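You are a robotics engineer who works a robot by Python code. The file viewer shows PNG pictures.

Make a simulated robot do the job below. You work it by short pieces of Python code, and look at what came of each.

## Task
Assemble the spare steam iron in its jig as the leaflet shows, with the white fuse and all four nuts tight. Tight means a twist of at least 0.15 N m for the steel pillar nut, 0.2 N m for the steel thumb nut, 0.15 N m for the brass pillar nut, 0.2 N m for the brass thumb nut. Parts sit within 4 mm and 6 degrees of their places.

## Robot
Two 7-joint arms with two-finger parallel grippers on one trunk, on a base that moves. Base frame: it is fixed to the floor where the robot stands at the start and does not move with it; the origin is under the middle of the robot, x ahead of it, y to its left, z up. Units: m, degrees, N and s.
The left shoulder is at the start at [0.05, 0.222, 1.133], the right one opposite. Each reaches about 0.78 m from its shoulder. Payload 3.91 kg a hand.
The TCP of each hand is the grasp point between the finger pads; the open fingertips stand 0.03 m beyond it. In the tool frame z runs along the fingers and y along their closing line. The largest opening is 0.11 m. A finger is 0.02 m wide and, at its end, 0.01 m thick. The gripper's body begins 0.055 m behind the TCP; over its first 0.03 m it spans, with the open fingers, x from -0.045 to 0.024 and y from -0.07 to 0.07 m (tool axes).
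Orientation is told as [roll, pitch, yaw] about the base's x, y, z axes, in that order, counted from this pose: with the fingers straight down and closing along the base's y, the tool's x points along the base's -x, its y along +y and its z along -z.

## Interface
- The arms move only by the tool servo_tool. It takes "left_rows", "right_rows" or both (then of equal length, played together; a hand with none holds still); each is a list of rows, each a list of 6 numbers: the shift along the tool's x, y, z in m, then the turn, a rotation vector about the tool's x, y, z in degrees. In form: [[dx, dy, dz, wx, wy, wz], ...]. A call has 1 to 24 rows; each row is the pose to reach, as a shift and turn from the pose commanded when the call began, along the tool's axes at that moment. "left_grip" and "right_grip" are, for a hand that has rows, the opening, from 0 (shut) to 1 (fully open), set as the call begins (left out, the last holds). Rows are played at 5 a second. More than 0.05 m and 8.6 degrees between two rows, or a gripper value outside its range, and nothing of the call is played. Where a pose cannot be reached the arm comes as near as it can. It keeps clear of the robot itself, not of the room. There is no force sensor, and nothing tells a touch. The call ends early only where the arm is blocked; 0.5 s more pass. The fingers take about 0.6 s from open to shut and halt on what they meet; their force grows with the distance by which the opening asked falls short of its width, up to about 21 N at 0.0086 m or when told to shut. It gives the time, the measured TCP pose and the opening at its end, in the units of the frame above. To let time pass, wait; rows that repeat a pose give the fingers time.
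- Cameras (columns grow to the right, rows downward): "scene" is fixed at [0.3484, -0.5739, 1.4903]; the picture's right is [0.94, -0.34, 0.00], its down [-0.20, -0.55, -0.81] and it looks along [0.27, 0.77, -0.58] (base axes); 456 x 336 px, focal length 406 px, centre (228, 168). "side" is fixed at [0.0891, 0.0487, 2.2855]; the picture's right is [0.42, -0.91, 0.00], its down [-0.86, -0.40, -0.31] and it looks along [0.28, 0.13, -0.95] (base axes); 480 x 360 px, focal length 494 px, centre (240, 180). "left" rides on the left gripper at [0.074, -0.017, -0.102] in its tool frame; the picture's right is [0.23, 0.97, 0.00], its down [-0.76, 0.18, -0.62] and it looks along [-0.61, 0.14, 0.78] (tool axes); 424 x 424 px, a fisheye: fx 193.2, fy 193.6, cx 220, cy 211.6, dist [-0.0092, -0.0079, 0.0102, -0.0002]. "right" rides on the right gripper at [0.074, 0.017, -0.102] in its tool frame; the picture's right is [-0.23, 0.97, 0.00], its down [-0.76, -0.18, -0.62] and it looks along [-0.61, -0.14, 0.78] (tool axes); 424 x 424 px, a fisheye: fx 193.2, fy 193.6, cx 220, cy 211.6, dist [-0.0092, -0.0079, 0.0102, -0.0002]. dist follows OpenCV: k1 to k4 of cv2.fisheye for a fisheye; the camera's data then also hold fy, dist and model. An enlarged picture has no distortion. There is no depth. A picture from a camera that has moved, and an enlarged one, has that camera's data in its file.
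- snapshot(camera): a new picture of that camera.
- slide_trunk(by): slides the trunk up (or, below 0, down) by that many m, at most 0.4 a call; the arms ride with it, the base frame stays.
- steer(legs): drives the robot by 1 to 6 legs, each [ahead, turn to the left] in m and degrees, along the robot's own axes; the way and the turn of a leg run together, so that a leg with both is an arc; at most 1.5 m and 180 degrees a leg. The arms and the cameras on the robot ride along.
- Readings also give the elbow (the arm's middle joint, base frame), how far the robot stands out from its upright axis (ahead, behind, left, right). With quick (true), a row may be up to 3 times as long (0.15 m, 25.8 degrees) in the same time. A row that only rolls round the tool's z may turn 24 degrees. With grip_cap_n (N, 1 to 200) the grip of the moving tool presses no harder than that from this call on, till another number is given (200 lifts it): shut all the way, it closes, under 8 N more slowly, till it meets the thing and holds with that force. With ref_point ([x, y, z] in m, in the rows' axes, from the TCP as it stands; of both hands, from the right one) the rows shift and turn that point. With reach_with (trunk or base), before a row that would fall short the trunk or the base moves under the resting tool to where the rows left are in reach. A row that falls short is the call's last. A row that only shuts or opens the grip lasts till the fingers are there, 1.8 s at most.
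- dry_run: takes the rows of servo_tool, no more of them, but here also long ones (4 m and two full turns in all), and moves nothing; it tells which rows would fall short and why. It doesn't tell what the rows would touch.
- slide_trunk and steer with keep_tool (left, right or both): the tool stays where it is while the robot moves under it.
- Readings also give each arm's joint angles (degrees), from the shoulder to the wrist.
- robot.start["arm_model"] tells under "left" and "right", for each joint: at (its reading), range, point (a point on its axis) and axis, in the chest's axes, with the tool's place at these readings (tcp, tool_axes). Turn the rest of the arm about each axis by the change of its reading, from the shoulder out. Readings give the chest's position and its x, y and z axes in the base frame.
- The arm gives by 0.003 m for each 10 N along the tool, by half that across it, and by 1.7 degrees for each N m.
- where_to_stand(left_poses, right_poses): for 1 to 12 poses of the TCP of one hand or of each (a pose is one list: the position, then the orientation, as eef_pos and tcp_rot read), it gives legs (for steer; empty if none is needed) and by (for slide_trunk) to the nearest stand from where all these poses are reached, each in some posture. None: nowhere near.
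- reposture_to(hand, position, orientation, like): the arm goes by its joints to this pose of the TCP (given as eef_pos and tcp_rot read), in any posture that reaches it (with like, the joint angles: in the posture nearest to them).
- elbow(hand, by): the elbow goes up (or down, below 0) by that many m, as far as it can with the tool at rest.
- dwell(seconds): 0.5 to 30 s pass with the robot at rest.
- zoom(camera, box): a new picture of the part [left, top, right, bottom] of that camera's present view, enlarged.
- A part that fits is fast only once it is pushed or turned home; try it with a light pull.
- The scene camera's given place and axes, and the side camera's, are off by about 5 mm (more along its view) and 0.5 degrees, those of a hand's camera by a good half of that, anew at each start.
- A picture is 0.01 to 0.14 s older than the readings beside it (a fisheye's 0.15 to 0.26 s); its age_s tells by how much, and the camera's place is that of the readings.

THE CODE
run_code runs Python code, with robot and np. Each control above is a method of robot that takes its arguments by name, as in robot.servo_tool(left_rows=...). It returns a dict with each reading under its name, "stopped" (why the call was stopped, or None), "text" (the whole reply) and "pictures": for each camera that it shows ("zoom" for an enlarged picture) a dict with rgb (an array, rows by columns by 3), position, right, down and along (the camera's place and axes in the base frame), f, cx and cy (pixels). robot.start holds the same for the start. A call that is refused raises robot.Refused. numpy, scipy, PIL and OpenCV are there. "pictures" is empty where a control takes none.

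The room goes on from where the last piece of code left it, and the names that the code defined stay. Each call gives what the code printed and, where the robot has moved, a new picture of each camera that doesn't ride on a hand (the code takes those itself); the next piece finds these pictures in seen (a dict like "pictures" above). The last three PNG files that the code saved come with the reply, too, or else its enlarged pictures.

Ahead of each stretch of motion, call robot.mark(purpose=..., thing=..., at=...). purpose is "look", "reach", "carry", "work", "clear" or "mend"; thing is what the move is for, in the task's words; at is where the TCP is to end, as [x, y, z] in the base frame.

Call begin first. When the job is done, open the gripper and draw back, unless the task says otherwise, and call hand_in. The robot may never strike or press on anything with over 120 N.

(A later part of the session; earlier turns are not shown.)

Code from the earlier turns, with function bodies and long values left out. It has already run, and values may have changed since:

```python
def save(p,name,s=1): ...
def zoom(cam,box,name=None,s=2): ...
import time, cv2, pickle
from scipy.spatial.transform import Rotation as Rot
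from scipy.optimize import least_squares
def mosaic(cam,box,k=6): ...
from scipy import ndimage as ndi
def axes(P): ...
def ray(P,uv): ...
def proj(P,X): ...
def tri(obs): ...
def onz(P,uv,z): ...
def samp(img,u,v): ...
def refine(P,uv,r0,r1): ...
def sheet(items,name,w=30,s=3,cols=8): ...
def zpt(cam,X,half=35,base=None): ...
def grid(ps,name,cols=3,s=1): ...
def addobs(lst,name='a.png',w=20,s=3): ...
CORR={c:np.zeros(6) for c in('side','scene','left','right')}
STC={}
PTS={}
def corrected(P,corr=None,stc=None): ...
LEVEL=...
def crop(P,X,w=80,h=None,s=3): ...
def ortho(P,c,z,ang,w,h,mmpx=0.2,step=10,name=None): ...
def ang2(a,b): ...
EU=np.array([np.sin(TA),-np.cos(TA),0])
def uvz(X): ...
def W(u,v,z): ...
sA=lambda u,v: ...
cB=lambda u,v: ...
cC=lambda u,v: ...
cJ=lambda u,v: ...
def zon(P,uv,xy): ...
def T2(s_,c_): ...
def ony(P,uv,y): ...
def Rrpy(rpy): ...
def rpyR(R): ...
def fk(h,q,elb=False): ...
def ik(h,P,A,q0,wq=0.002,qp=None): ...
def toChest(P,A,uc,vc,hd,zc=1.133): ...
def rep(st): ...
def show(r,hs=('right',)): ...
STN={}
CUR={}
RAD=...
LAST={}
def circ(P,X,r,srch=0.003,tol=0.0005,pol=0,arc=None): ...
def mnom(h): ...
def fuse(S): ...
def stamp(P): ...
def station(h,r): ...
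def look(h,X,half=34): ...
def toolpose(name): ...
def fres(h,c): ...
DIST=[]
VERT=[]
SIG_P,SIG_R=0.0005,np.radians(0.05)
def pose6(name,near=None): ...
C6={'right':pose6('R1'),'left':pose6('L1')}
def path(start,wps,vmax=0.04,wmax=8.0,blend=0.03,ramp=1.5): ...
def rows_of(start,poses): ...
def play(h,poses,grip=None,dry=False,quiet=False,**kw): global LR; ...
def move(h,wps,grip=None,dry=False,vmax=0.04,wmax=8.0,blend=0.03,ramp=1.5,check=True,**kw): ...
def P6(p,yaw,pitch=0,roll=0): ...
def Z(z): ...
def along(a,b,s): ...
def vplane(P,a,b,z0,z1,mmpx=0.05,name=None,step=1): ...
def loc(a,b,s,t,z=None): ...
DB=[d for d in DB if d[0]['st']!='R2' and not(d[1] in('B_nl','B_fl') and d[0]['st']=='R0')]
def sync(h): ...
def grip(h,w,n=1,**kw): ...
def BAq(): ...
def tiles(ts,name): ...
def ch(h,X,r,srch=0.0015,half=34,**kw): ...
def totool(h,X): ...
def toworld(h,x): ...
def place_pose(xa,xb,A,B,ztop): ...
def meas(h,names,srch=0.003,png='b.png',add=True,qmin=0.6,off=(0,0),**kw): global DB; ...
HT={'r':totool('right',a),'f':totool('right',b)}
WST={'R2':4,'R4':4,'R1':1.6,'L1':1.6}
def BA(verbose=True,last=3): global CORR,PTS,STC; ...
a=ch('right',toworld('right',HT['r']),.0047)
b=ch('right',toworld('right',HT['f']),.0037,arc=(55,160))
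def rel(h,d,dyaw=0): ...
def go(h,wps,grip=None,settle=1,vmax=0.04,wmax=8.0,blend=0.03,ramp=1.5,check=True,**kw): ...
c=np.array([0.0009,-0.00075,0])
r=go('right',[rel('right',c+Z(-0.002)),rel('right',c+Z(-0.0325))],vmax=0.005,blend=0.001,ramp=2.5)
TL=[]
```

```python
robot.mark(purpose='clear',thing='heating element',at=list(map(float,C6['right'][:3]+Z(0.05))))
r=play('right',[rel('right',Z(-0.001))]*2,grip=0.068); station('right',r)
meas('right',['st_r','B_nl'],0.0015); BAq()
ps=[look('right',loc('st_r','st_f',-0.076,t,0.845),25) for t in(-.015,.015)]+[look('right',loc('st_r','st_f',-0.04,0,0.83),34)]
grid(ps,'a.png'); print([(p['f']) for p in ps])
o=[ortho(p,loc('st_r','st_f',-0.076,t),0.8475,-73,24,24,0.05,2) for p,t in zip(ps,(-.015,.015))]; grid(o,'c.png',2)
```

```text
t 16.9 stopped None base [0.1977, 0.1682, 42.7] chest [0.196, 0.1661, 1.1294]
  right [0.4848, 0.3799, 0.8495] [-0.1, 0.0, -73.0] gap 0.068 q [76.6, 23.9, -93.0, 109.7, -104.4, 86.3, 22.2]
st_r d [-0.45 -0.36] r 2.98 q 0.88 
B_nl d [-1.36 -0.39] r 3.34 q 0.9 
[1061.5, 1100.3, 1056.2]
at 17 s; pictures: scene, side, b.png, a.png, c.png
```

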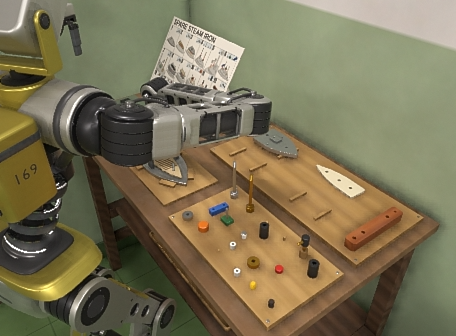

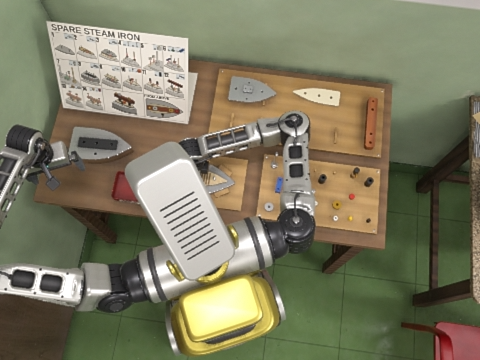

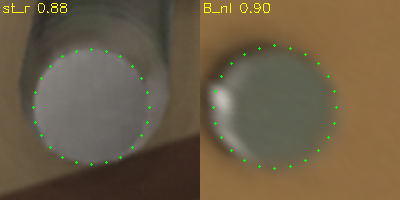

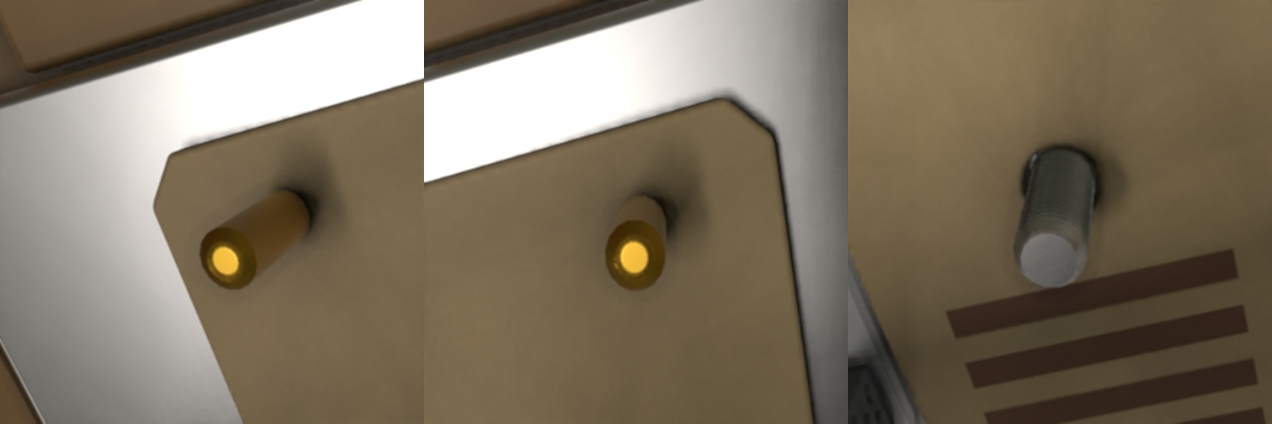

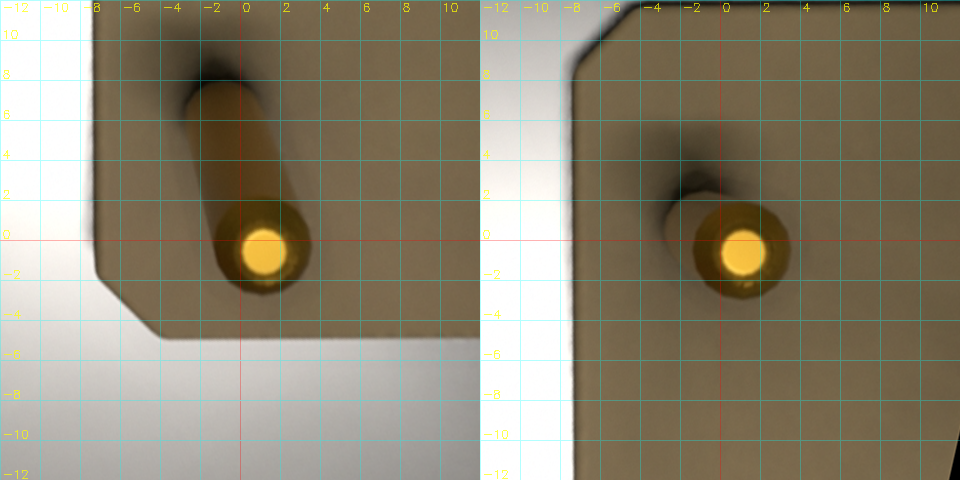

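```python
PTS['pin_n']=loc('st_r','st_f',-0.0748,-0.0156,0.8475); PTS['pin_f']=loc('st_r','st_f',-0.0748,0.0144,0.8475); RAD.update(pin_n=.00115,pin_f=.00115)
meas('right',['pin_n','pin_f'],0.0006,pol=-1,tol=0.0003); LEVEL.append(['pin_n','pin_f']); DIST.append(('pin_n','pin_f',0.030))
print(PTS['p_t1'],PTS['p_t2'],PTS['p_r'])
g=(PTS['p_t1']+PTS['p_t2'])/2; yp=ang2(PTS['p_r'],PTS['p_f'])
tgt=P6(g+Z(0.055),yp)
up=rel('right',Z(0.06))
robot.mark(purpose='reach',thing='pressure plate',at=list(map(float,g+Z(0.023))))
via=tgt.copy(); via[2]=up[2]
r=go('right',[up,tgt],grip=0.06,blend=0.025)
meas('right',['p_r','p_f','p_far','p_near','p_t1','p_t2','B_fl','B_nl'],0.0015); BA(last=1); sync('right')
save(STN[CUR['right']]['B'],'a.png',2)
```

```text
pin_n d [ 0.04 -0.02] r 1.11 q 1.0 
pin_f d [-0.05  0.01] r 1.11 q 1.0 
[0.82389424 0.3674543  0.84100103] [0.82858647 0.3522058  0.84098295] [0.81460761 0.3980212  0.83296529]
t 19.8 stopped None base [0.1977, 0.1682, 42.7] chest [0.1963, 0.1662, 1.1294]
  right [0.8266, 0.3588, 0.8954] [-0.2, 0.1, -73.0] gap 0.0601 q [83.5, 30.7, -85.4, 48.9, -95.0, 87.3, -46.2]
p_r d [ 0.45 -0.12] r 4.69 q 1.0 
p_f d [ 0.61 -0.25] r 3.68 q 1.0 
p_far d [ 0.61 -0.2 ] r 2.92 q 1.0 
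p_near d [ 0.55 -0.22] r 2.9 q 1.0 
p_t1 d [ 0.6  -0.25] r 2.54 q 1.0 
p_t2 d [ 0.58 -0.32] r 2.55 q 1.0 
B_fl d [ 0.25 -0.16] r 3.14 q 1.0 
B_nl d [ 0.23 -0.58] r 3.21 q 0.99 
cost 21.9 n 172
right mount [  72.39   19.91 -103.14] [-0.02  0.19 -0.26] sd [0.3 0.3 0.6]
R9 [-0.27  0.09 -0.14] [ 0.    0.01 -0.01]
sync [ 0.15 -1.06 -0.38] [-0.14  0.02  0.09]
at 20 s; pictures: scene, side, b.png, a.png
```

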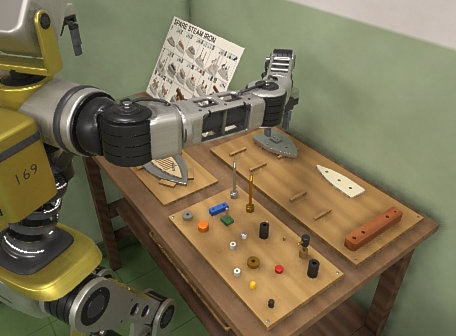

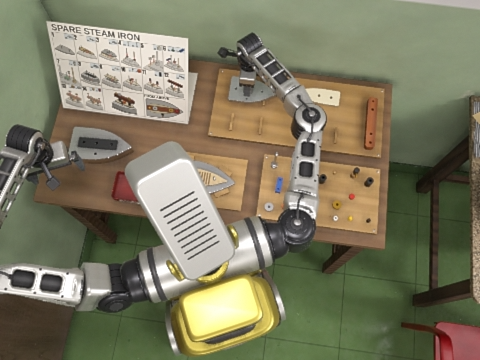

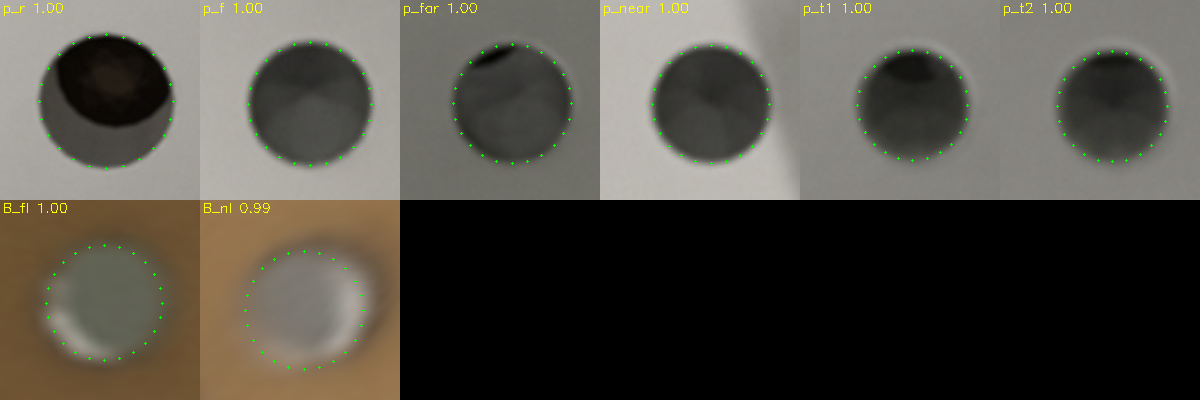

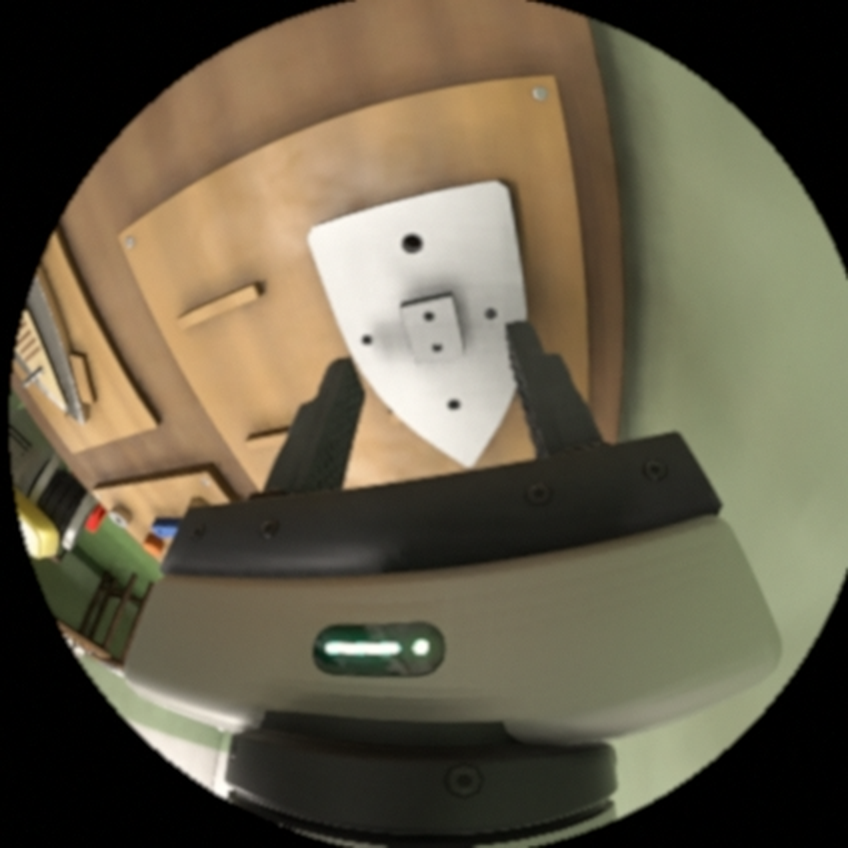

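```python
RAD.update(p_far=.0029,p_near=.0029,p_t1=.00255,p_t2=.00255)
g=loc('p_r','p_f',-0.0025,0,PTS['p_r'][2]+0.0008+0.03); yp=ang2(PTS['p_r'],PTS['p_f'])
r=go('right',[P6(g,yp)],grip=0.038,vmax=0.015,settle=0)
r=grip('right',0); station('right',r)
PL0={k:PTS[k].copy() for k in('p_r','p_f','p_far','p_near','p_t1','p_t2')}
meas('right',['B_fl','B_nl'],0.0015,png=None); BA(last=1); print(pose6(CUR['right']).round(4),C6['right'].round(4))
TL=[]; o={k:ch('right',PTS[k],RAD[k]) for k in('p_r','p_f','p_t1','p_t2')}; tiles(TL,'b.png')
HT={k:totool('right',v) for k,v in o.items()}; print({k:(v*1000).round(2) for k,v in HT.items()})
save(STN[CUR['right']]['B'],'a.png',2)
```

```text
t 20.9 stopped None base [0.1977, 0.1682, 42.7] chest [0.196, 0.1661, 1.1295]
  right [0.8264, 0.3581, 0.865] [0.1, 0.0, -73.4] gap 0.0379 q [80.6, 29.8, -85.8, 47.0, -95.6, 84.0, -46.6]
t 21.5 stopped None base [0.1977, 0.1682, 42.7] chest [0.1961, 0.1661, 1.1294]
  right [0.8267, 0.3583, 0.8654] [0.1, 0.1, -73.3] gap 0.0238 q [80.6, 29.8, -85.8, 47.0, -95.6, 84.0, -46.7]
B_fl d [ 0.22 -1.05] r 3.23 q 1.0 
B_nl d [-1.01 -1.41] r 3.37 q 0.81 
cost 23.2 n 174
right mount [  72.39   19.95 -103.16] [-0.02  0.18 -0.24] sd [0.3 0.3 0.6]
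R10 [ 0.    0.47 -0.06] [ 0.01 -0.   -0.  ]
[ 8.26800e-01  3.58400e-01  8.65800e-01  1.15400e-01  4.20000e-02
 -7.32191e+01] [  0.8268   0.3588   0.8637   0.       0.     -72.9529]
  circ [0.81472 0.39698 0.83298] d [-0.11 -0.88] r 4.74 q 1.0
  circ [0.84034 0.3134  0.83297] d [ 0.03 -1.24] r 3.7 q 1.0
  circ [0.82415 0.36613 0.841  ] d [-0.02 -1.1 ] r 2.6 q 0.94
  circ [0.82878 0.35082 0.84102] d [-0.06 -1.14] r 2.59 q 1.0
{'p_r': array([40.37, -0.52, 32.89]), 'p_f': array([-47.04,  -0.12,  32.83]), 'p_t1': array([ 8.12, -0.38, 24.85]), 'p_t2': array([-7.87, -0.37, 24.82])}
at 22 s; pictures: scene, side, b.png, a.png
```

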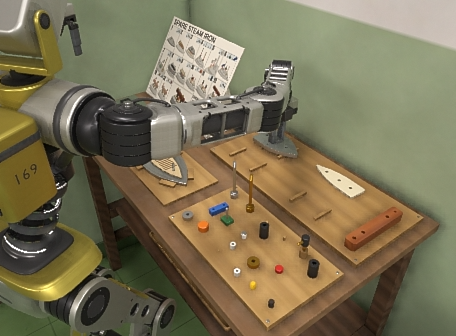

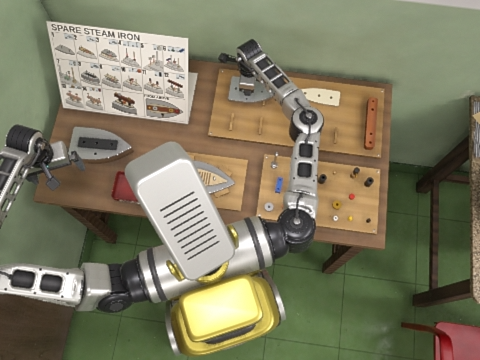

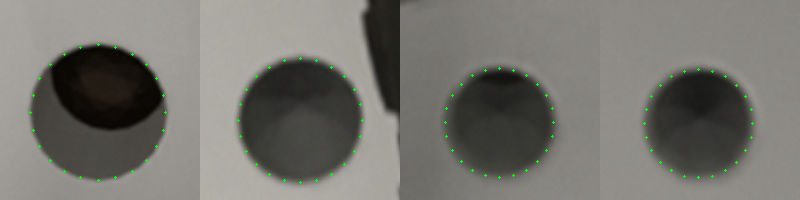

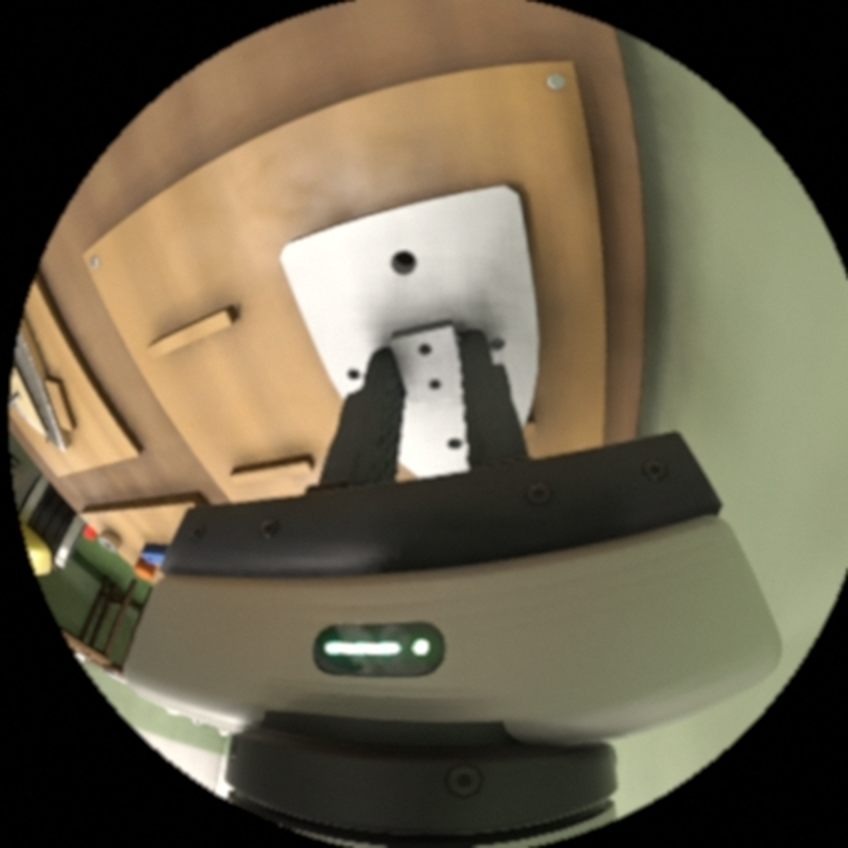

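```python
def inhand(h,names,pairs,guess,rads,srch=0.0015,**kw):
    """measure level circles of the held part; their depth follows from the known spacing of the first pair"""
    global TL
    TL=[]; o={k:ch(h,toworld(h,guess[k]),rads[k],srch,**kw.get(k,{})) for k in names}
    cp=corrected(STN[CUR[h]]['B'])['position']; a,b,d=pairs; sc=d/np.linalg.norm(o[a]-o[b]); print('scale',round(sc,4))
    return {k:cp+(v-cp)*sc for k,v in o.items()}
SP=0.08695
ZS=PTS['st_r'][2]
xa=HT['p_r']-Z(0.0006); xb=HT['p_f']-Z(0.0006)
H=place_pose(xa,xb,PTS['st_r'],PTS['st_f'],ZS+0.012+0.005); print(H)
up=rel('right',Z(0.05)); mid=H.copy(); mid[2]=up[2]
robot.mark(purpose='carry',thing='pressure plate',at=list(map(float,H[:3]-Z(0.029))))
r=go('right',[up,mid,H],vmax=0.03,blend=0.02,ramp=2)
meas('right',['pin_n','pin_f'],0.002,pol=-1,tol=0.0003,png='a.png'); meas('right',['B_nl'],0.0025,png=None); BA(last=1)
print(pose6(CUR['right']).round(4),C6['right'].round(4),PTS['pin_n'],PTS['pin_f'])
o=inhand('right',['p_r','p_f','p_t1','p_t2'],('p_r','p_f',SP),HT,RAD); tiles(TL,'b.png')
print({k:(totool('right',v)*1000).round(2) for k,v in o.items()})
print('err',(o['p_r']-PTS['st_r'])*1000,(o['p_f']-PTS['st_f'])*1000)
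save(STN[CUR['right']]['B'],'c.png',2)
```

```text
[  0.48862659   0.37089468   0.89651854   0.           0.
 -73.12797327]
t 25.1 stopped None base [0.1977, 0.1682, 42.7] chest [0.1958, 0.1659, 1.1309]
  right [0.487, 0.3729, 0.8967] [0.0, 0.2, -73.4] gap 0.0239 q [80.8, 25.7, -89.0, 113.5, -98.8, 90.6, 23.9]
pin_n d [ 0.45 -0.68] r 1.12 q 1.0 
pin_f d [ 0.39 -0.66] r 1.13 q 1.0 
B_nl d [ 0.03 -0.63] r 3.26 q 0.97 
cost 24.0 n 179
right mount [  72.38   19.92 -103.16] [-0.02  0.18 -0.24] sd [0.3 0.3 0.6]
R11 [-0.22  0.48  0.08] [0.01 0.   0.  ]
[ 4.87300e-01  3.72600e-01  8.96200e-01  4.14000e-02  1.94000e-02
 -7.33061e+01] [  0.4886   0.3709   0.8965   0.       0.     -73.128 ] [0.45233993 0.43431165 0.84723251] [0.48099646 0.44320685 0.84723082]
  circ [0.4754  0.41131 0.86328] d [0.14 0.12] r 4.75 q 0.97
  circ [0.50072 0.32756 0.86331] d [-0.03 -0.01] r 3.7 q 1.0
  circ [0.48491 0.38045 0.87131] d [0.25 0.12] r 2.49 q 0.75
  circ [0.48942 0.36498 0.87134] d [ 0.17 -0.03] r 2.51 q 0.86
scale 0.9938
{'p_r': array([40.64, -0.22, 32.04]), 'p_f': array([-4.630e+01, -3.000e-02,  3.198e+01]), 'p_t1': array([ 8.56,  0.03, 24.05]), 'p_t2': array([-7.45, -0.09, 24.02])}
err [-1.05034486  2.48849384 16.85078392] [-1.48520381  2.29760229 16.89031961]
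at 25 s; pictures: scene, side, a.png, b.png, c.png
```

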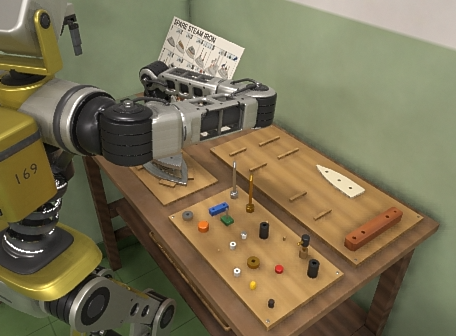

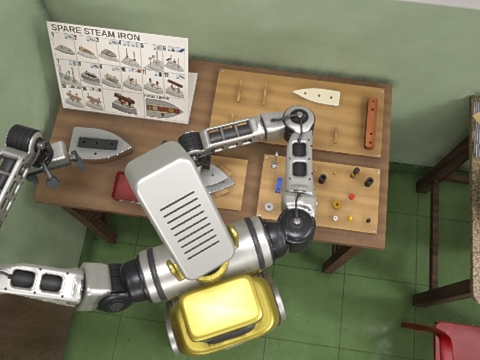

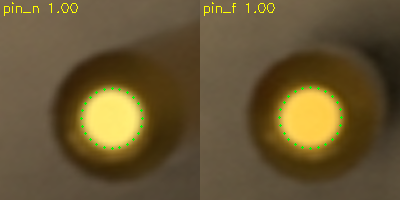

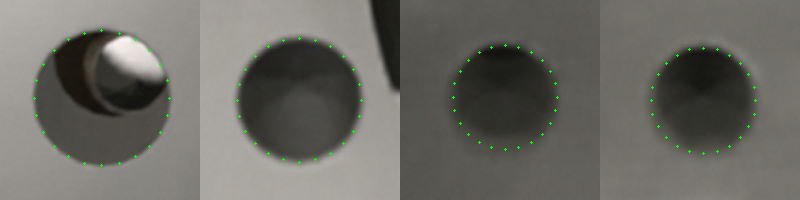

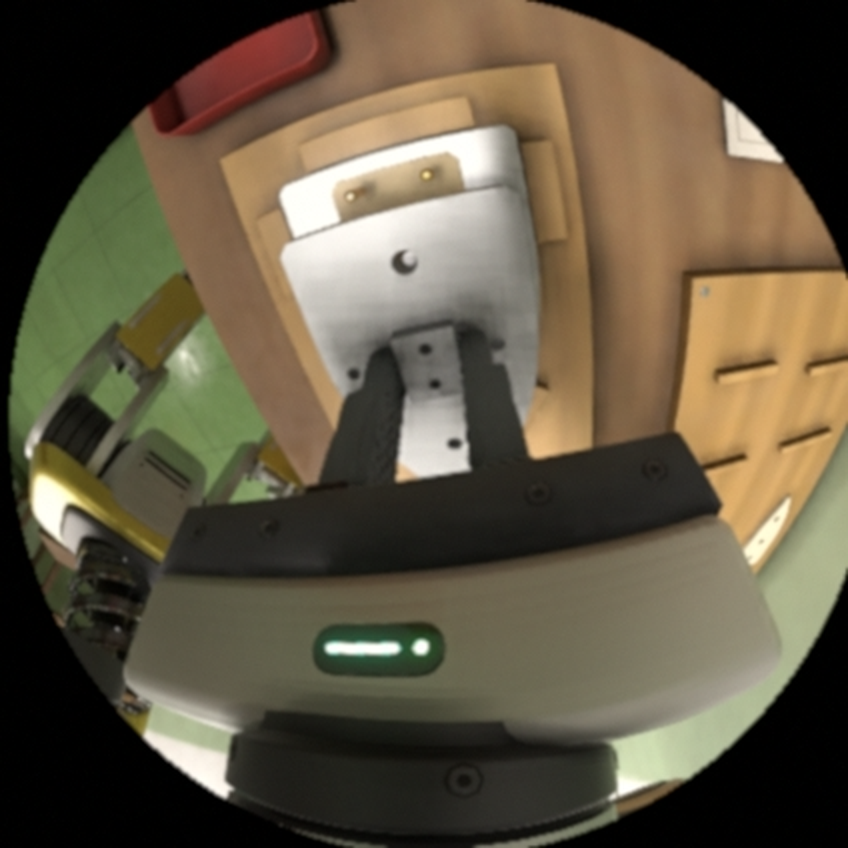

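```python
def errs(o,keys,tg):
    e=np.mean([o[k]-PTS[t] for k,t in zip(keys,tg)],0); dy=ang2(o[keys[0]],o[keys[1]])-ang2(PTS[tg[0]],PTS[tg[1]]); dy=(dy+180)%360-180
    print('err',(e*1000).round(2),'yaw',round(dy,2)); return e,dy
e,dy=errs(o,('p_r','p_f'),('st_r','st_f')); HT={k:totool('right',v) for k,v in o.items()}
r=go('right',[rel('right',np.r_[-e[:2],-0.003],-dy)],vmax=0.003,ramp=1)
meas('right',['pin_n','pin_f'],0.002,pol=-1,tol=0.0003,png=None); meas('right',['B_nl'],0.0025,png=None); BA(last=1)
print(pose6(CUR['right']).round(4),C6['right'].round(4))
o=inhand('right',['p_r','p_f'],('p_r','p_f',SP),HT,RAD); tiles(TL,'b.png'); e,dy=errs(o,('p_r','p_f'),('st_r','st_f'))
```

```text
err [-1.27  2.39 16.87] yaw -0.31
t 26.2 stopped None base [0.1977, 0.1682, 42.7] chest [0.1958, 0.166, 1.131]
  right [0.4896, 0.3712, 0.8939] [0.0, 0.1, -73.4] gap 0.0239 q [80.5, 26.2, -89.1, 113.7, -99.1, 90.3, 23.7]
pin_n d [0.05 0.8 ] r 1.13 q 1.0 
pin_f d [0.3  0.88] r 1.14 q 1.0 
B_nl d [1.   0.53] r 3.29 q 1.0 
cost 26.1 n 182
right mount [  72.37   19.95 -103.13] [-0.02  0.17 -0.24] sd [0.3 0.3 0.6]
R12 [-0.19 -0.63 -0.37] [-0.01  0.01  0.  ]
[ 4.89100e-01  3.70700e-01  8.94100e-01 -8.83000e-02  4.89000e-02
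 -7.33006e+01] [  0.4899   0.3685   0.8935   0.       0.     -72.8171]
  circ [0.47713 0.4096  0.86207] d [-0.01  0.02] r 4.71 q 0.97
  circ [0.50232 0.32634 0.86205] d [ 0.01 -0.02] r 3.68 q 1.0
scale 0.9995
err [ 0.36  0.43 14.87] yaw -0.3
at 26 s; pictures: scene, side, b.png
```

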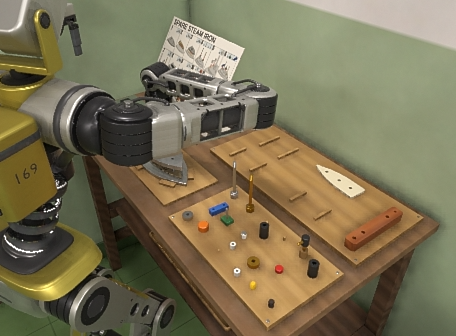

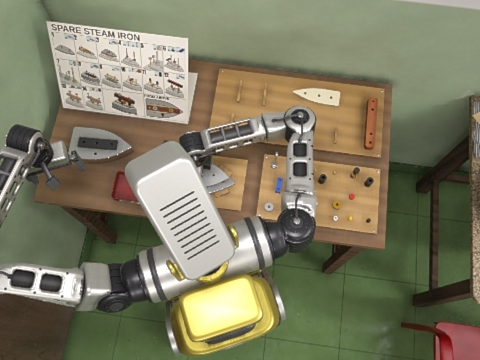

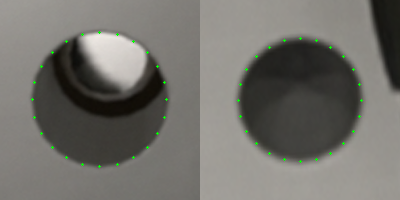

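```python
c=np.r_[-e[:2]*0.6,0]
r=go('right',[rel('right',c+Z(-0.002)),rel('right',c+Z(-0.0275))],vmax=0.005,blend=0.001,ramp=2.5)
meas('right',['pin_n','pin_f'],0.002,pol=-1,tol=0.0003,png=None); meas('right',['st_r','B_nl'],0.002,png='a.png'); BA(last=1)
print(pose6(CUR['right']).round(4),C6['right'].round(4))
o=inhand('right',['p_t1','p_t2'],('p_t1','p_t2',0.016),HT,RAD); print(o,{k:totool('right',v)-HT[k] for k,v in o.items()})
save(STN[CUR['right']]['B'],'c.png',2)
```

```text
t 28.1 stopped None base [0.1977, 0.1682, 42.7] chest [0.1956, 0.1658, 1.1312]
  right [0.4891, 0.3699, 0.867] [0.0, 0.2, -73.4] gap 0.0239 q [77.8, 26.2, -91.4, 112.9, -102.8, 88.0, 23.2]
pin_n d [0.66 0.18] r 1.13 q 1.0 
pin_f d [0.74 0.18] r 1.13 q 1.0 
st_r d [0.71 0.08] r 3.0 q 1.0 
B_nl d [ 0.94 -0.05] r 3.32 q 0.92 
cost 27.1 n 186
right mount [  72.36   19.94 -103.11] [-0.02  0.17 -0.23] sd [0.3 0.3 0.5]
R13 [-0.59 -0.12 -0.11] [-0.    0.01  0.  ]
[ 4.88900e-01  3.69500e-01  8.67200e-01  5.10000e-03  2.81000e-02
 -7.33161e+01] [  0.4897   0.3682   0.866    0.       0.     -72.8171]
  circ [0.4863  0.37767 0.84313] d [-0.12 -0.1 ] r 2.55 q 0.78
  circ [0.49082 0.36232 0.84316] d [-0.09 -0.07] r 2.59 q 0.99
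scale 1.0002
{'p_t1': array([0.48630121, 0.37765495, 0.84310671]), 'p_t2': array([0.49082192, 0.36230691, 0.84313365])} {'p_t1': array([-6.87518227e-05, -1.46363374e-04,  2.15547639e-05]), 'p_t2': array([-5.53257656e-05, -1.05817222e-04,  2.15603707e-05])}
at 28 s; pictures: scene, side, a.png, c.png
```

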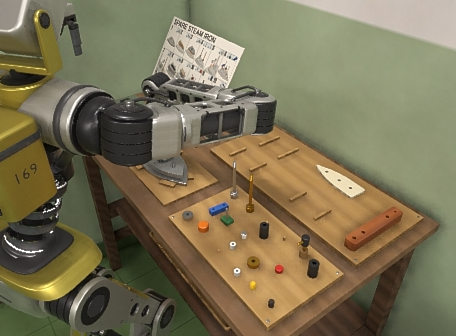

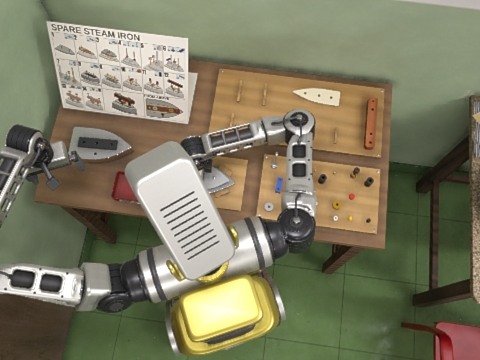

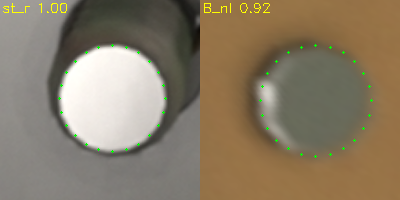

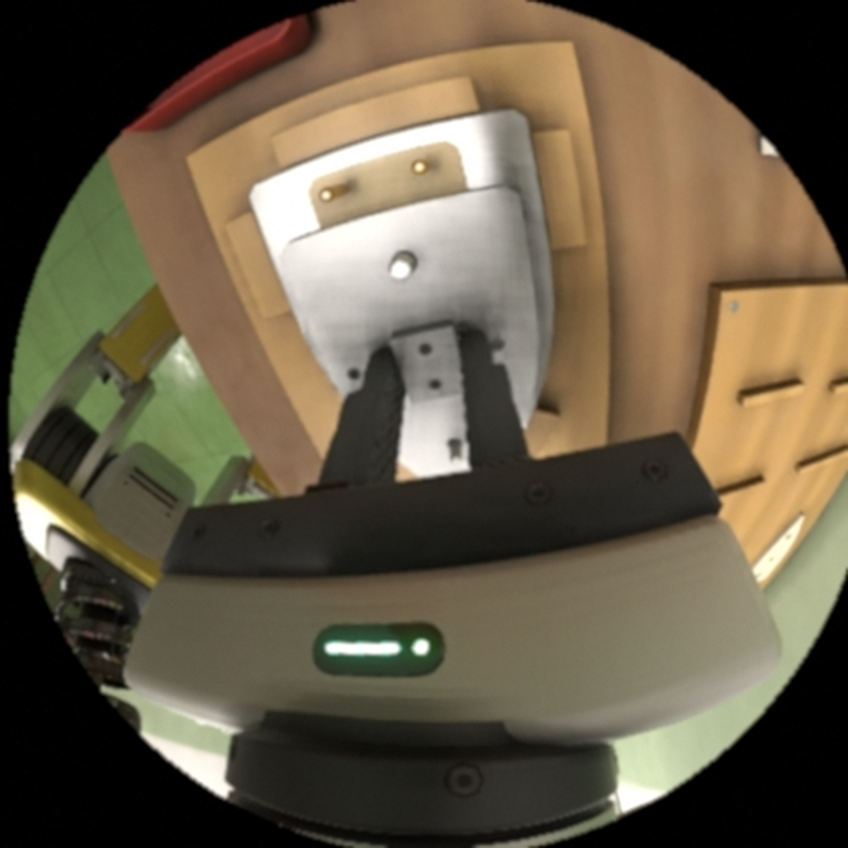

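```python
robot.mark(purpose='clear',thing='pressure plate',at=list(map(float,C6['right'][:3]+Z(0.05))))
r=grip('right',0.036,2); station('right',r)
meas('right',['pin_n','pin_f'],0.002,pol=-1,tol=0.0003,png=None); meas('right',['st_r','B_nl'],0.002,png=None); BAq()
def ploc(k):
    d=(PL0['p_f']-PL0['p_r'])*[1,1,0]; d/=np.linalg.norm(d); w=PL0[k]-(PL0['p_f']+PL0['p_r'])/2; return w@d,w@np.array([-d[1],d[0],0]),w[2]
for k in('t1','t2','far','near'):
    s_,t_,z_=ploc('p_'+k); print(k,round(s_*1000,2),round(t_*1000,2),round(z_*1000,2)); PTS['q_'+k]=loc('st_r','st_f',s_,t_,0.8351+z_); RAD['q_'+k]=RAD['p_'+k]
meas('right',['q_t1','q_t2'],0.0015,png='a.png'); LEVEL+=[['q_t1','q_t2'],['q_far','q_near']]; DIST.append(('q_t1','q_t2',0.016))
print(PTS['pil_s'],PTS['pil_b'])
ZB=PTS['A_nl'][2]-0.0008; print(ZB)
up=rel('right',Z(0.06)); tgt=P6(np.r_[PTS['pil_s'][:2],0.968],62); via=tgt.copy(); via[:3]+=-EU*0.08; via[5]=10
robot.mark(purpose='reach',thing='steel pillar nut',at=list(map(float,np.r_[PTS['pil_s'][:2],ZB+0.068])))
r=go('right',[up,via,tgt],blend=0.04)
save(STN[CUR['right']]['B'],'c.png',2)
```

```text
t 28.9 stopped None base [0.1977, 0.1682, 42.7] chest [0.1955, 0.1658, 1.131]
  right [0.4889, 0.3702, 0.8666] [0.0, 0.2, -72.9] gap 0.0358 q [77.8, 26.2, -91.5, 112.8, -102.8, 87.9, 22.7]
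pin_n d [ 0.69 -0.06] r 1.12 q 1.0 
pin_f d [ 0.69 -0.03] r 1.12 q 1.0 
st_r d [ 0.72 -0.06] r 3.0 q 1.0 
B_nl d [ 0.77 -0.08] r 3.29 q 0.93 
t1 -11.48 -0.04 8.02
t2 4.48 -0.05 8.04
far -3.5 27.06 -0.01
near -3.44 -32.97 0.0
q_t1 d [ 0.13 -0.66] r 2.56 q 1.0 
q_t2 d [ 0.12 -0.64] r 2.55 q 0.97 
[0.62658309 0.17601046 0.92313447] [0.64556193 0.11395686 0.92342658]
0.812889758550667
t 33.5 stopped None base [0.1977, 0.1682, 42.7] chest [0.1967, 0.1652, 1.1324]
  right [0.6256, 0.177, 0.9681] [0.0, 0.1, 61.7] gap 0.0358 q [85.4, 75.8, -78.9, 130.6, -86.5, 95.7, -144.0]
at 34 s; pictures: scene, side, a.png, c.png
```

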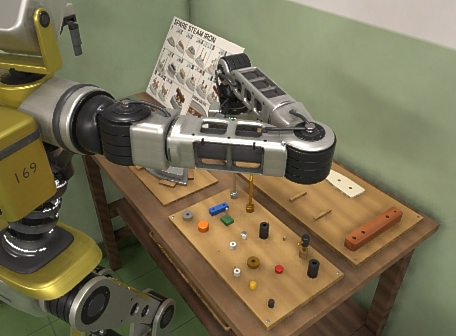

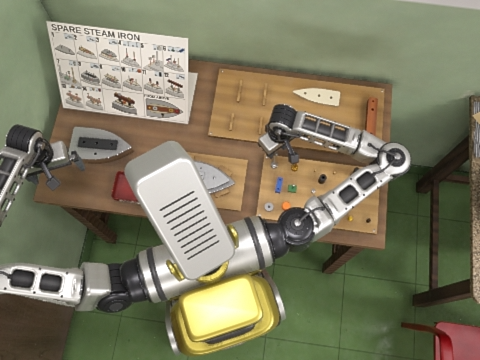

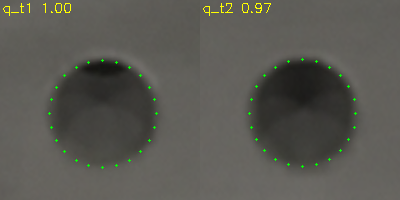

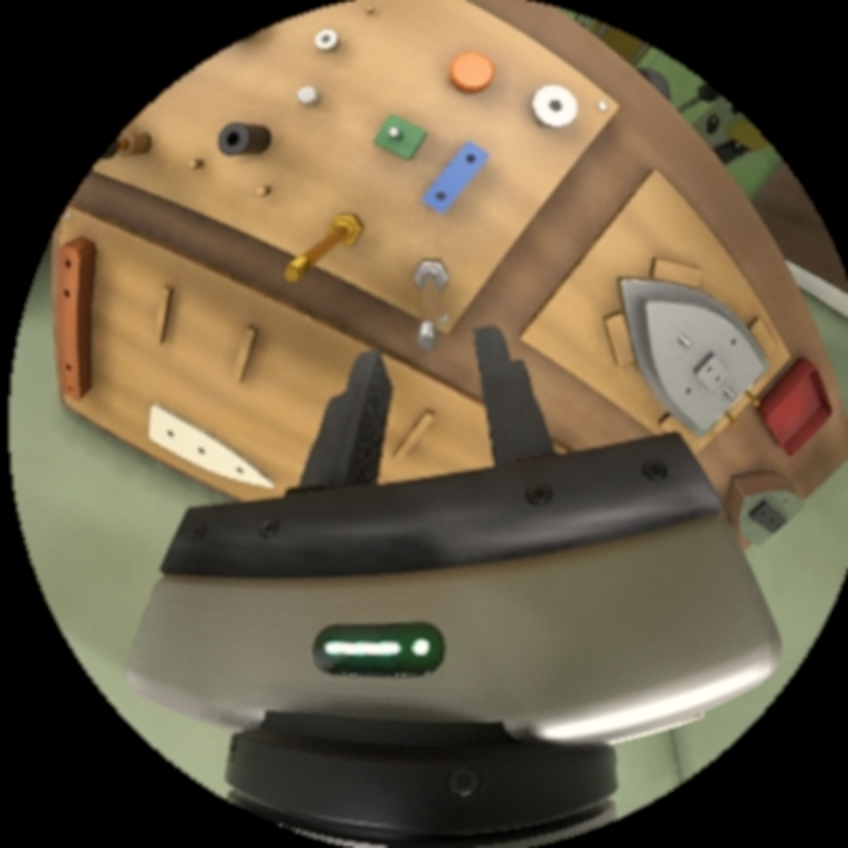

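```python
RAD.update(pil_s=.003,pil_b=.003,sp1=.0045)
meas('right',['blue1','blue2','tn_s','bead1','sp1','A_nl','pil_s','pil_b','q_far','q_near','q_t1','q_t2','st_f','c_m','c_r','c_f','g2','g3'],0.002); BA(last=1)
print(pose6(CUR['right']).round(4),C6['right'].round(4),PTS['pil_s'],PTS['pil_b'])
ps=[look('right',np.r_[PTS[k][:2],0.825],20) for k in('pil_s','pil_b')]
o=[ortho(p,PTS[k],0.8275,0,32,32,0.06,2) for p,k in zip(ps,('pil_s','pil_b'))]
grid(ps+[look('right',PTS['pil_s']-Z(0.008),20)],'a.png'); grid(o,'c.png',2)
```

```text
blue1 d [0.6  0.51] r 2.87 q 1.0 
blue2 d [0.57 0.67] r 2.86 q 1.0 
tn_s d [0.56 0.74] r 4.13 q 1.0 
bead1 d [0.4  0.64] r 2.84 q 1.0 
sp1 d [0.41 0.44] r 4.54 q 1.0 
A_nl d [1.01 0.77] r 2.89 q 1.0 
pil_s d [0.75 0.68] r 2.99 q 0.93 
pil_b d [0.65 0.36] r 3.0 q 1.0 
q_far d [1.01 0.24] r 2.68 q 1.0 
q_near d [0.91 0.58] r 2.62 q 1.0 
q_t1 d [1.15 0.22] r 2.14 q 1.0 NO
q_t2 d [1.04 0.36] r 2.21 q 1.0 
st_f d [ 0.12 -1.  ] r 1.81 q 0.65 
c_m d [1.68 0.13] r 4.51 q 1.0 
c_r d [ 1.63 -0.11] r 4.52 q 1.0 
c_f d [1.56 0.19] r 4.54 q 1.0 
g2 d [ 1.59 -0.44] r 3.62 q 1.0 NO
g3 d [ 1.17 -0.34] r 4.02 q 1.0 NO
cost 36.8 n 204
right mount [  72.48   19.92 -103.27] [-0.02  0.21 -0.23] sd [0.2 0.3 0.5]
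R15 [-0.22 -0.24 -0.05] [-0.    0.04  0.04]
  big R15 st_f [-1.1  6. ]
[6.25300e-01 1.77800e-01 9.68600e-01 8.75000e-02 5.62000e-02 6.17544e+01] [ 0.6266  0.176   0.968   0.      0.     62.    ] [0.62675762 0.17635278 0.92333877] [0.6456013  0.11407555 0.92379184]
at 34 s; pictures: b.png, a.png, c.png
```

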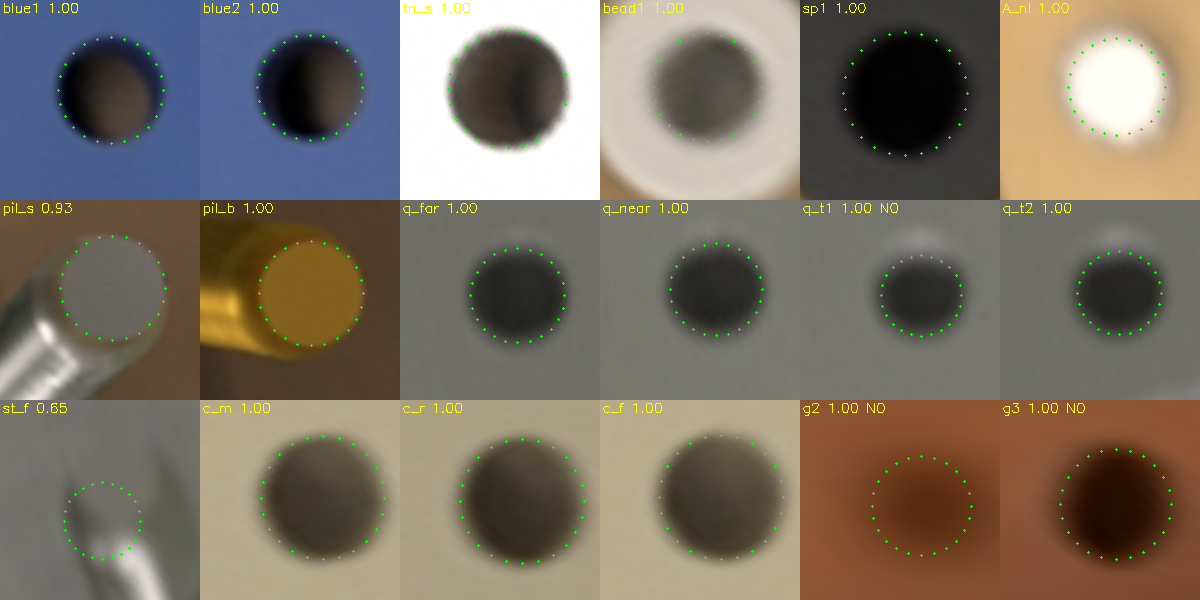

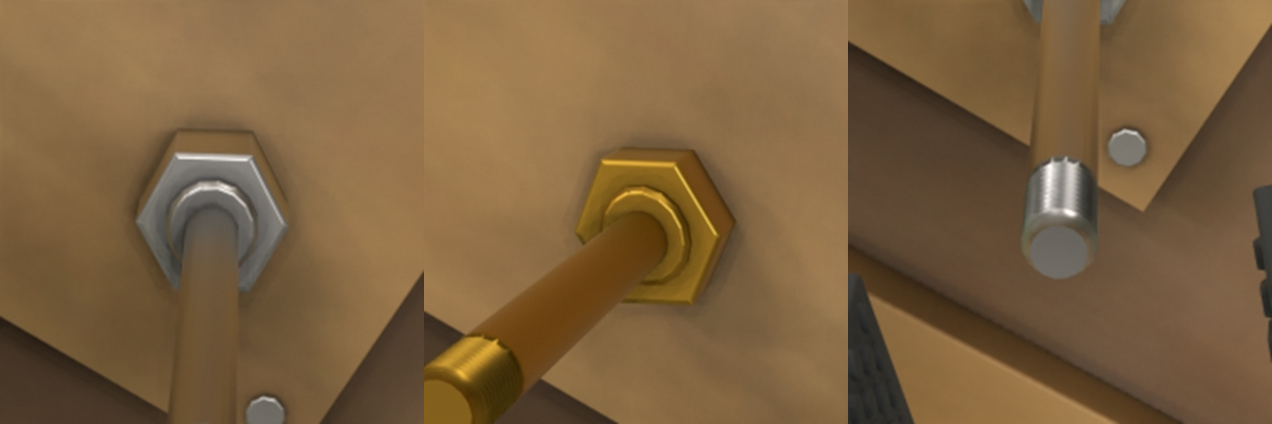

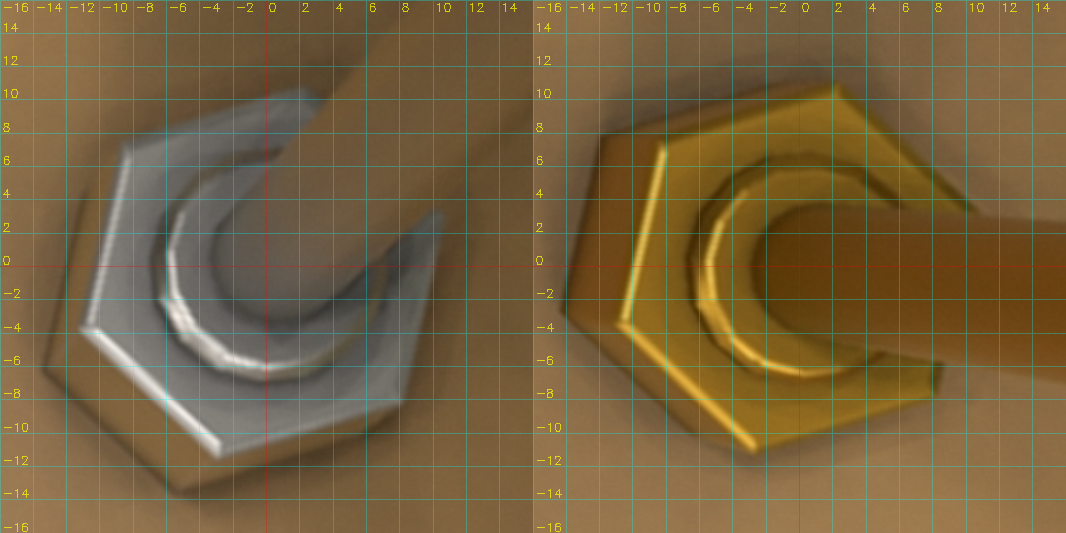

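```python
DB=[d for d in DB if not(d[1]=='st_f' and d[0]['st']=='R15')]; BAq()
def sync(h,w=1.0,rot=False):
    v=pose6(CUR[h],C6[h][5]); d=v-C6[h]; print('sync',np.round(d[:3]*1000,2),np.round(d[3:],2))
    C6[h]=C6[h].copy(); C6[h][:3]+=w*d[:3]
    if rot: C6[h][3:]+=w*d[3:]
sync('right')
ZB=PTS['A_nl'][2]-0.001
g=np.r_[PTS['pil_s'][:2],ZB+0.038+0.03]; print(g)
r=go('right',[P6(g,62)],grip=0.024,vmax=0.025,ramp=2)
meas('right',['blue1','blue2','tn_s','pil_b','A_nl'],0.002); BA(last=1); print(pose6(CUR['right']).round(4),C6['right'].round(4)); print(totool('right',PTS['pil_s'])*1000)
save(STN[CUR['right']]['B'],'c.png',2)
```

```text
sync [-1.35  1.76  0.52] [ 0.08  0.06 -0.24]
[0.62667808 0.17630524 0.8808473 ]
t 35.2 stopped None base [0.1977, 0.1682, 42.7] chest [0.1968, 0.1652, 1.1324]
  right [0.6268, 0.1764, 0.881] [0.0, 0.2, 61.7] gap 0.0238 q [73.6, 75.5, -85.8, 129.2, -100.5, 83.6, -144.7]
blue1 d [0.32 1.15] r 2.91 q 1.0 
blue2 d [0.38 1.05] r 2.9 q 1.0 
tn_s d [0.4  1.06] r 4.18 q 1.0 
pil_b d [0.15 1.14] r 2.94 q 0.94 
A_nl d [0.55 1.  ] r 3.29 q 0.9 
cost 32.3 n 208
right mount [  72.66   19.95 -103.48] [-0.01  0.21 -0.24] sd [0.2 0.3 0.5]
R16 [-0.2  -0.7   0.09] [-0.01  0.01 -0.01]
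[ 0.6265  0.1762  0.8811  0.0789  0.1021 61.7268] [ 0.6267  0.1763  0.8808  0.      0.     62.    ]
[ -0.29582284   0.07209318 -42.44514541]
at 35 s; pictures: scene, side, b.png, c.png
```

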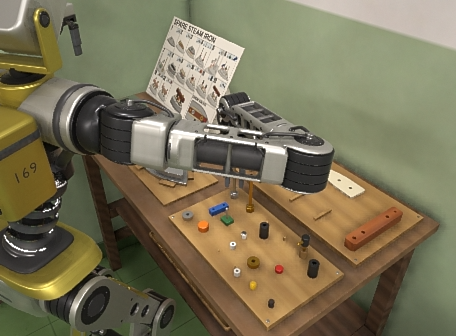

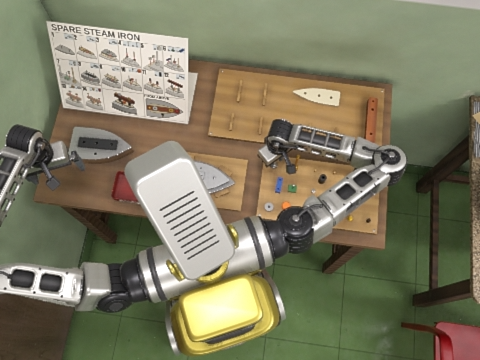

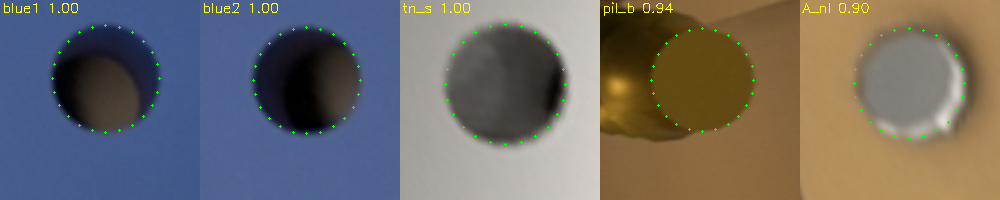

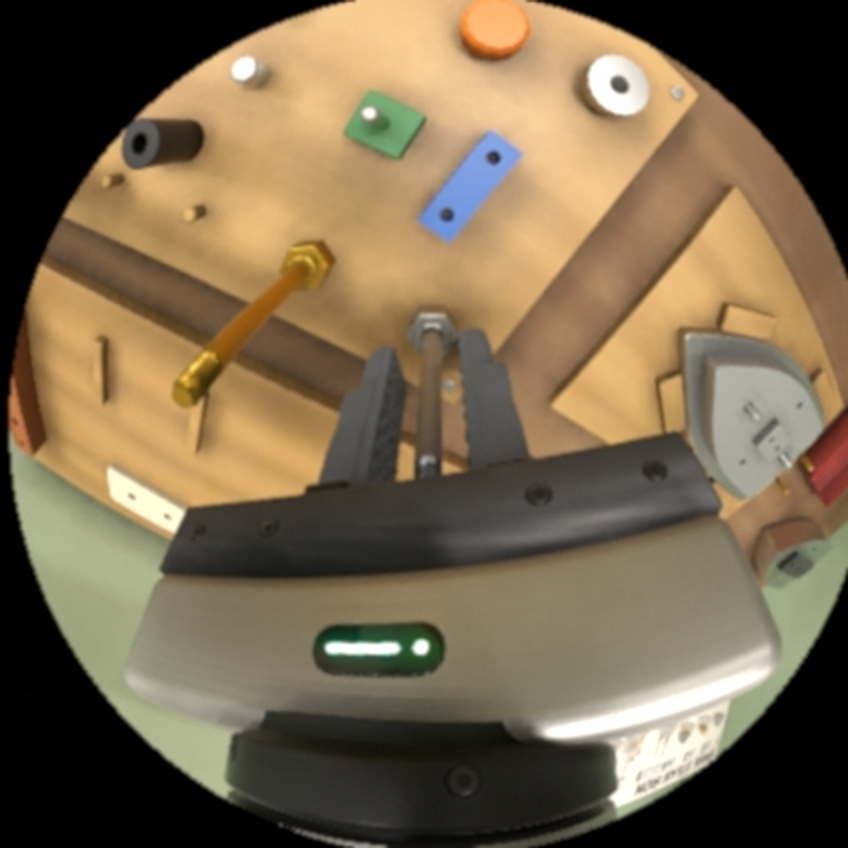

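```python
def patch(P,X,half,px):
    Q=corrected(P); n=int(half/px); g=np.arange(-n,n+1)*px; U,V=np.meshgrid(g,-g)
    uv=proj(Q,(np.array(X)+np.stack([U,V,0*U],-1)).reshape(-1,3)).reshape(2*n+1,2*n+1,2).astype(np.float32)-.5
    return cv2.remap(P['rgb'],uv[...,0],uv[...,1],cv2.INTER_CUBIC,borderMode=cv2.BORDER_REPLICATE),n
def hexfit(P,X,af=0.0197,srch=0.0015,th=None,tag=''):
    px=0.00008; im,n=patch(P,X,af*0.6+srch+0.002,px); f=im.astype(np.float32)
    gx=ndi.gaussian_filter(f,(2,2,0),order=(0,1,0)); gy=ndi.gaussian_filter(f,(2,2,0),order=(1,0,0)); m=int(srch/px); best=(-1,)
    for t in (np.arange(0,60,2.) if th is None else th+np.arange(-8,8.1,1)):
        sc=np.zeros((2*m+1,2*m+1))
        for k in range(6):
            a=np.radians(t+60*k); c_,s_=np.cos(a),-np.sin(a); d=np.sqrt(np.linalg.norm(gx*c_+gy*s_,axis=2))
            for l in np.linspace(-.24,.24,11)*af:
                x=int(round(n+(af/2*c_-l*s_)/px)); y=int(round(n+(af/2*s_+l*c_)/px)); sc+=d[y-m:y+m+1,x-m:x+m+1]
        if sc.max()>best[0]: y,x=np.unravel_index(sc.argmax(),sc.shape); best=(sc.max(),t,x-m,y-m)
    _,t,dx,dy=best; Xc=np.array(X)+np.array([dx*px,-dy*px,0]); tl=im.copy()
    for k in range(6):
        a=np.radians(t+60*k); c_,s_=np.cos(a),-np.sin(a)
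        for l in np.linspace(-.28,.28,5)*af: cv2.circle(tl,(int(n+dx+(af/2*c_-l*s_)/px),int(n+dy+(af/2*s_+l*c_)/px)),1,(0,255,0),-1)
    print('  hex',tag,Xc.round(5),'d',np.round((Xc-X)[:2]*1000,2),'flat normal',t%60); TL.append(cv2.resize(tl,(380,380)))
    return Xc,t%60
TL=[]; ZH=ZB+0.014
hs,ts_=hexfit(look('right',np.r_[PTS['pil_s'][:2],ZH],20),np.r_[PTS['pil_s'][:2],ZH],tag='steel')
hb,tb_=hexfit(look('right',np.r_[PTS['pil_b'][:2],ZH],20),np.r_[PTS['pil_b'][:2],ZH],tag='brass')
r=grip('right',0); station('right',r)
meas('right',['blue1','blue2','tn_s','pil_b'],0.002,png=None); BAq()
X=np.r_[PTS['pil_s'][:2],ZH]; h2,t2=hexfit(look('right',X,20),X,tag='gripped'); HX=totool('right',h2); print(HX*1000)
tiles(TL,'a.png')
```

```text
hex steel [0.62652 0.17628 0.82685] d [-0.16 -0.24] flat normal 46.0
  hex brass [0.64583 0.11406 0.82685] d [ 0.24 -0.24] flat normal 46.0
t 35.7 stopped None base [0.1977, 0.1682, 42.7] chest [0.1968, 0.1652, 1.1324]
  right [0.6269, 0.1764, 0.8812] [0.0, 0.2, 61.7] gap 0.0073 q [73.6, 75.5, -85.8, 129.3, -100.5, 83.6, -144.7]
blue1 d [0.15 0.57] r 2.91 q 1.0 
blue2 d [0.19 0.58] r 2.9 q 1.0 
tn_s d [0.22 0.57] r 4.19 q 1.0 
pil_b d [0.03 0.71] r 2.94 q 0.93 
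  hex gripped [0.62644 0.17621 0.82685] d [-0.24 -0.4 ] flat normal 48.0
[ 0.25985697  0.06385403 54.45044688]
at 36 s; pictures: scene, side, a.png
```

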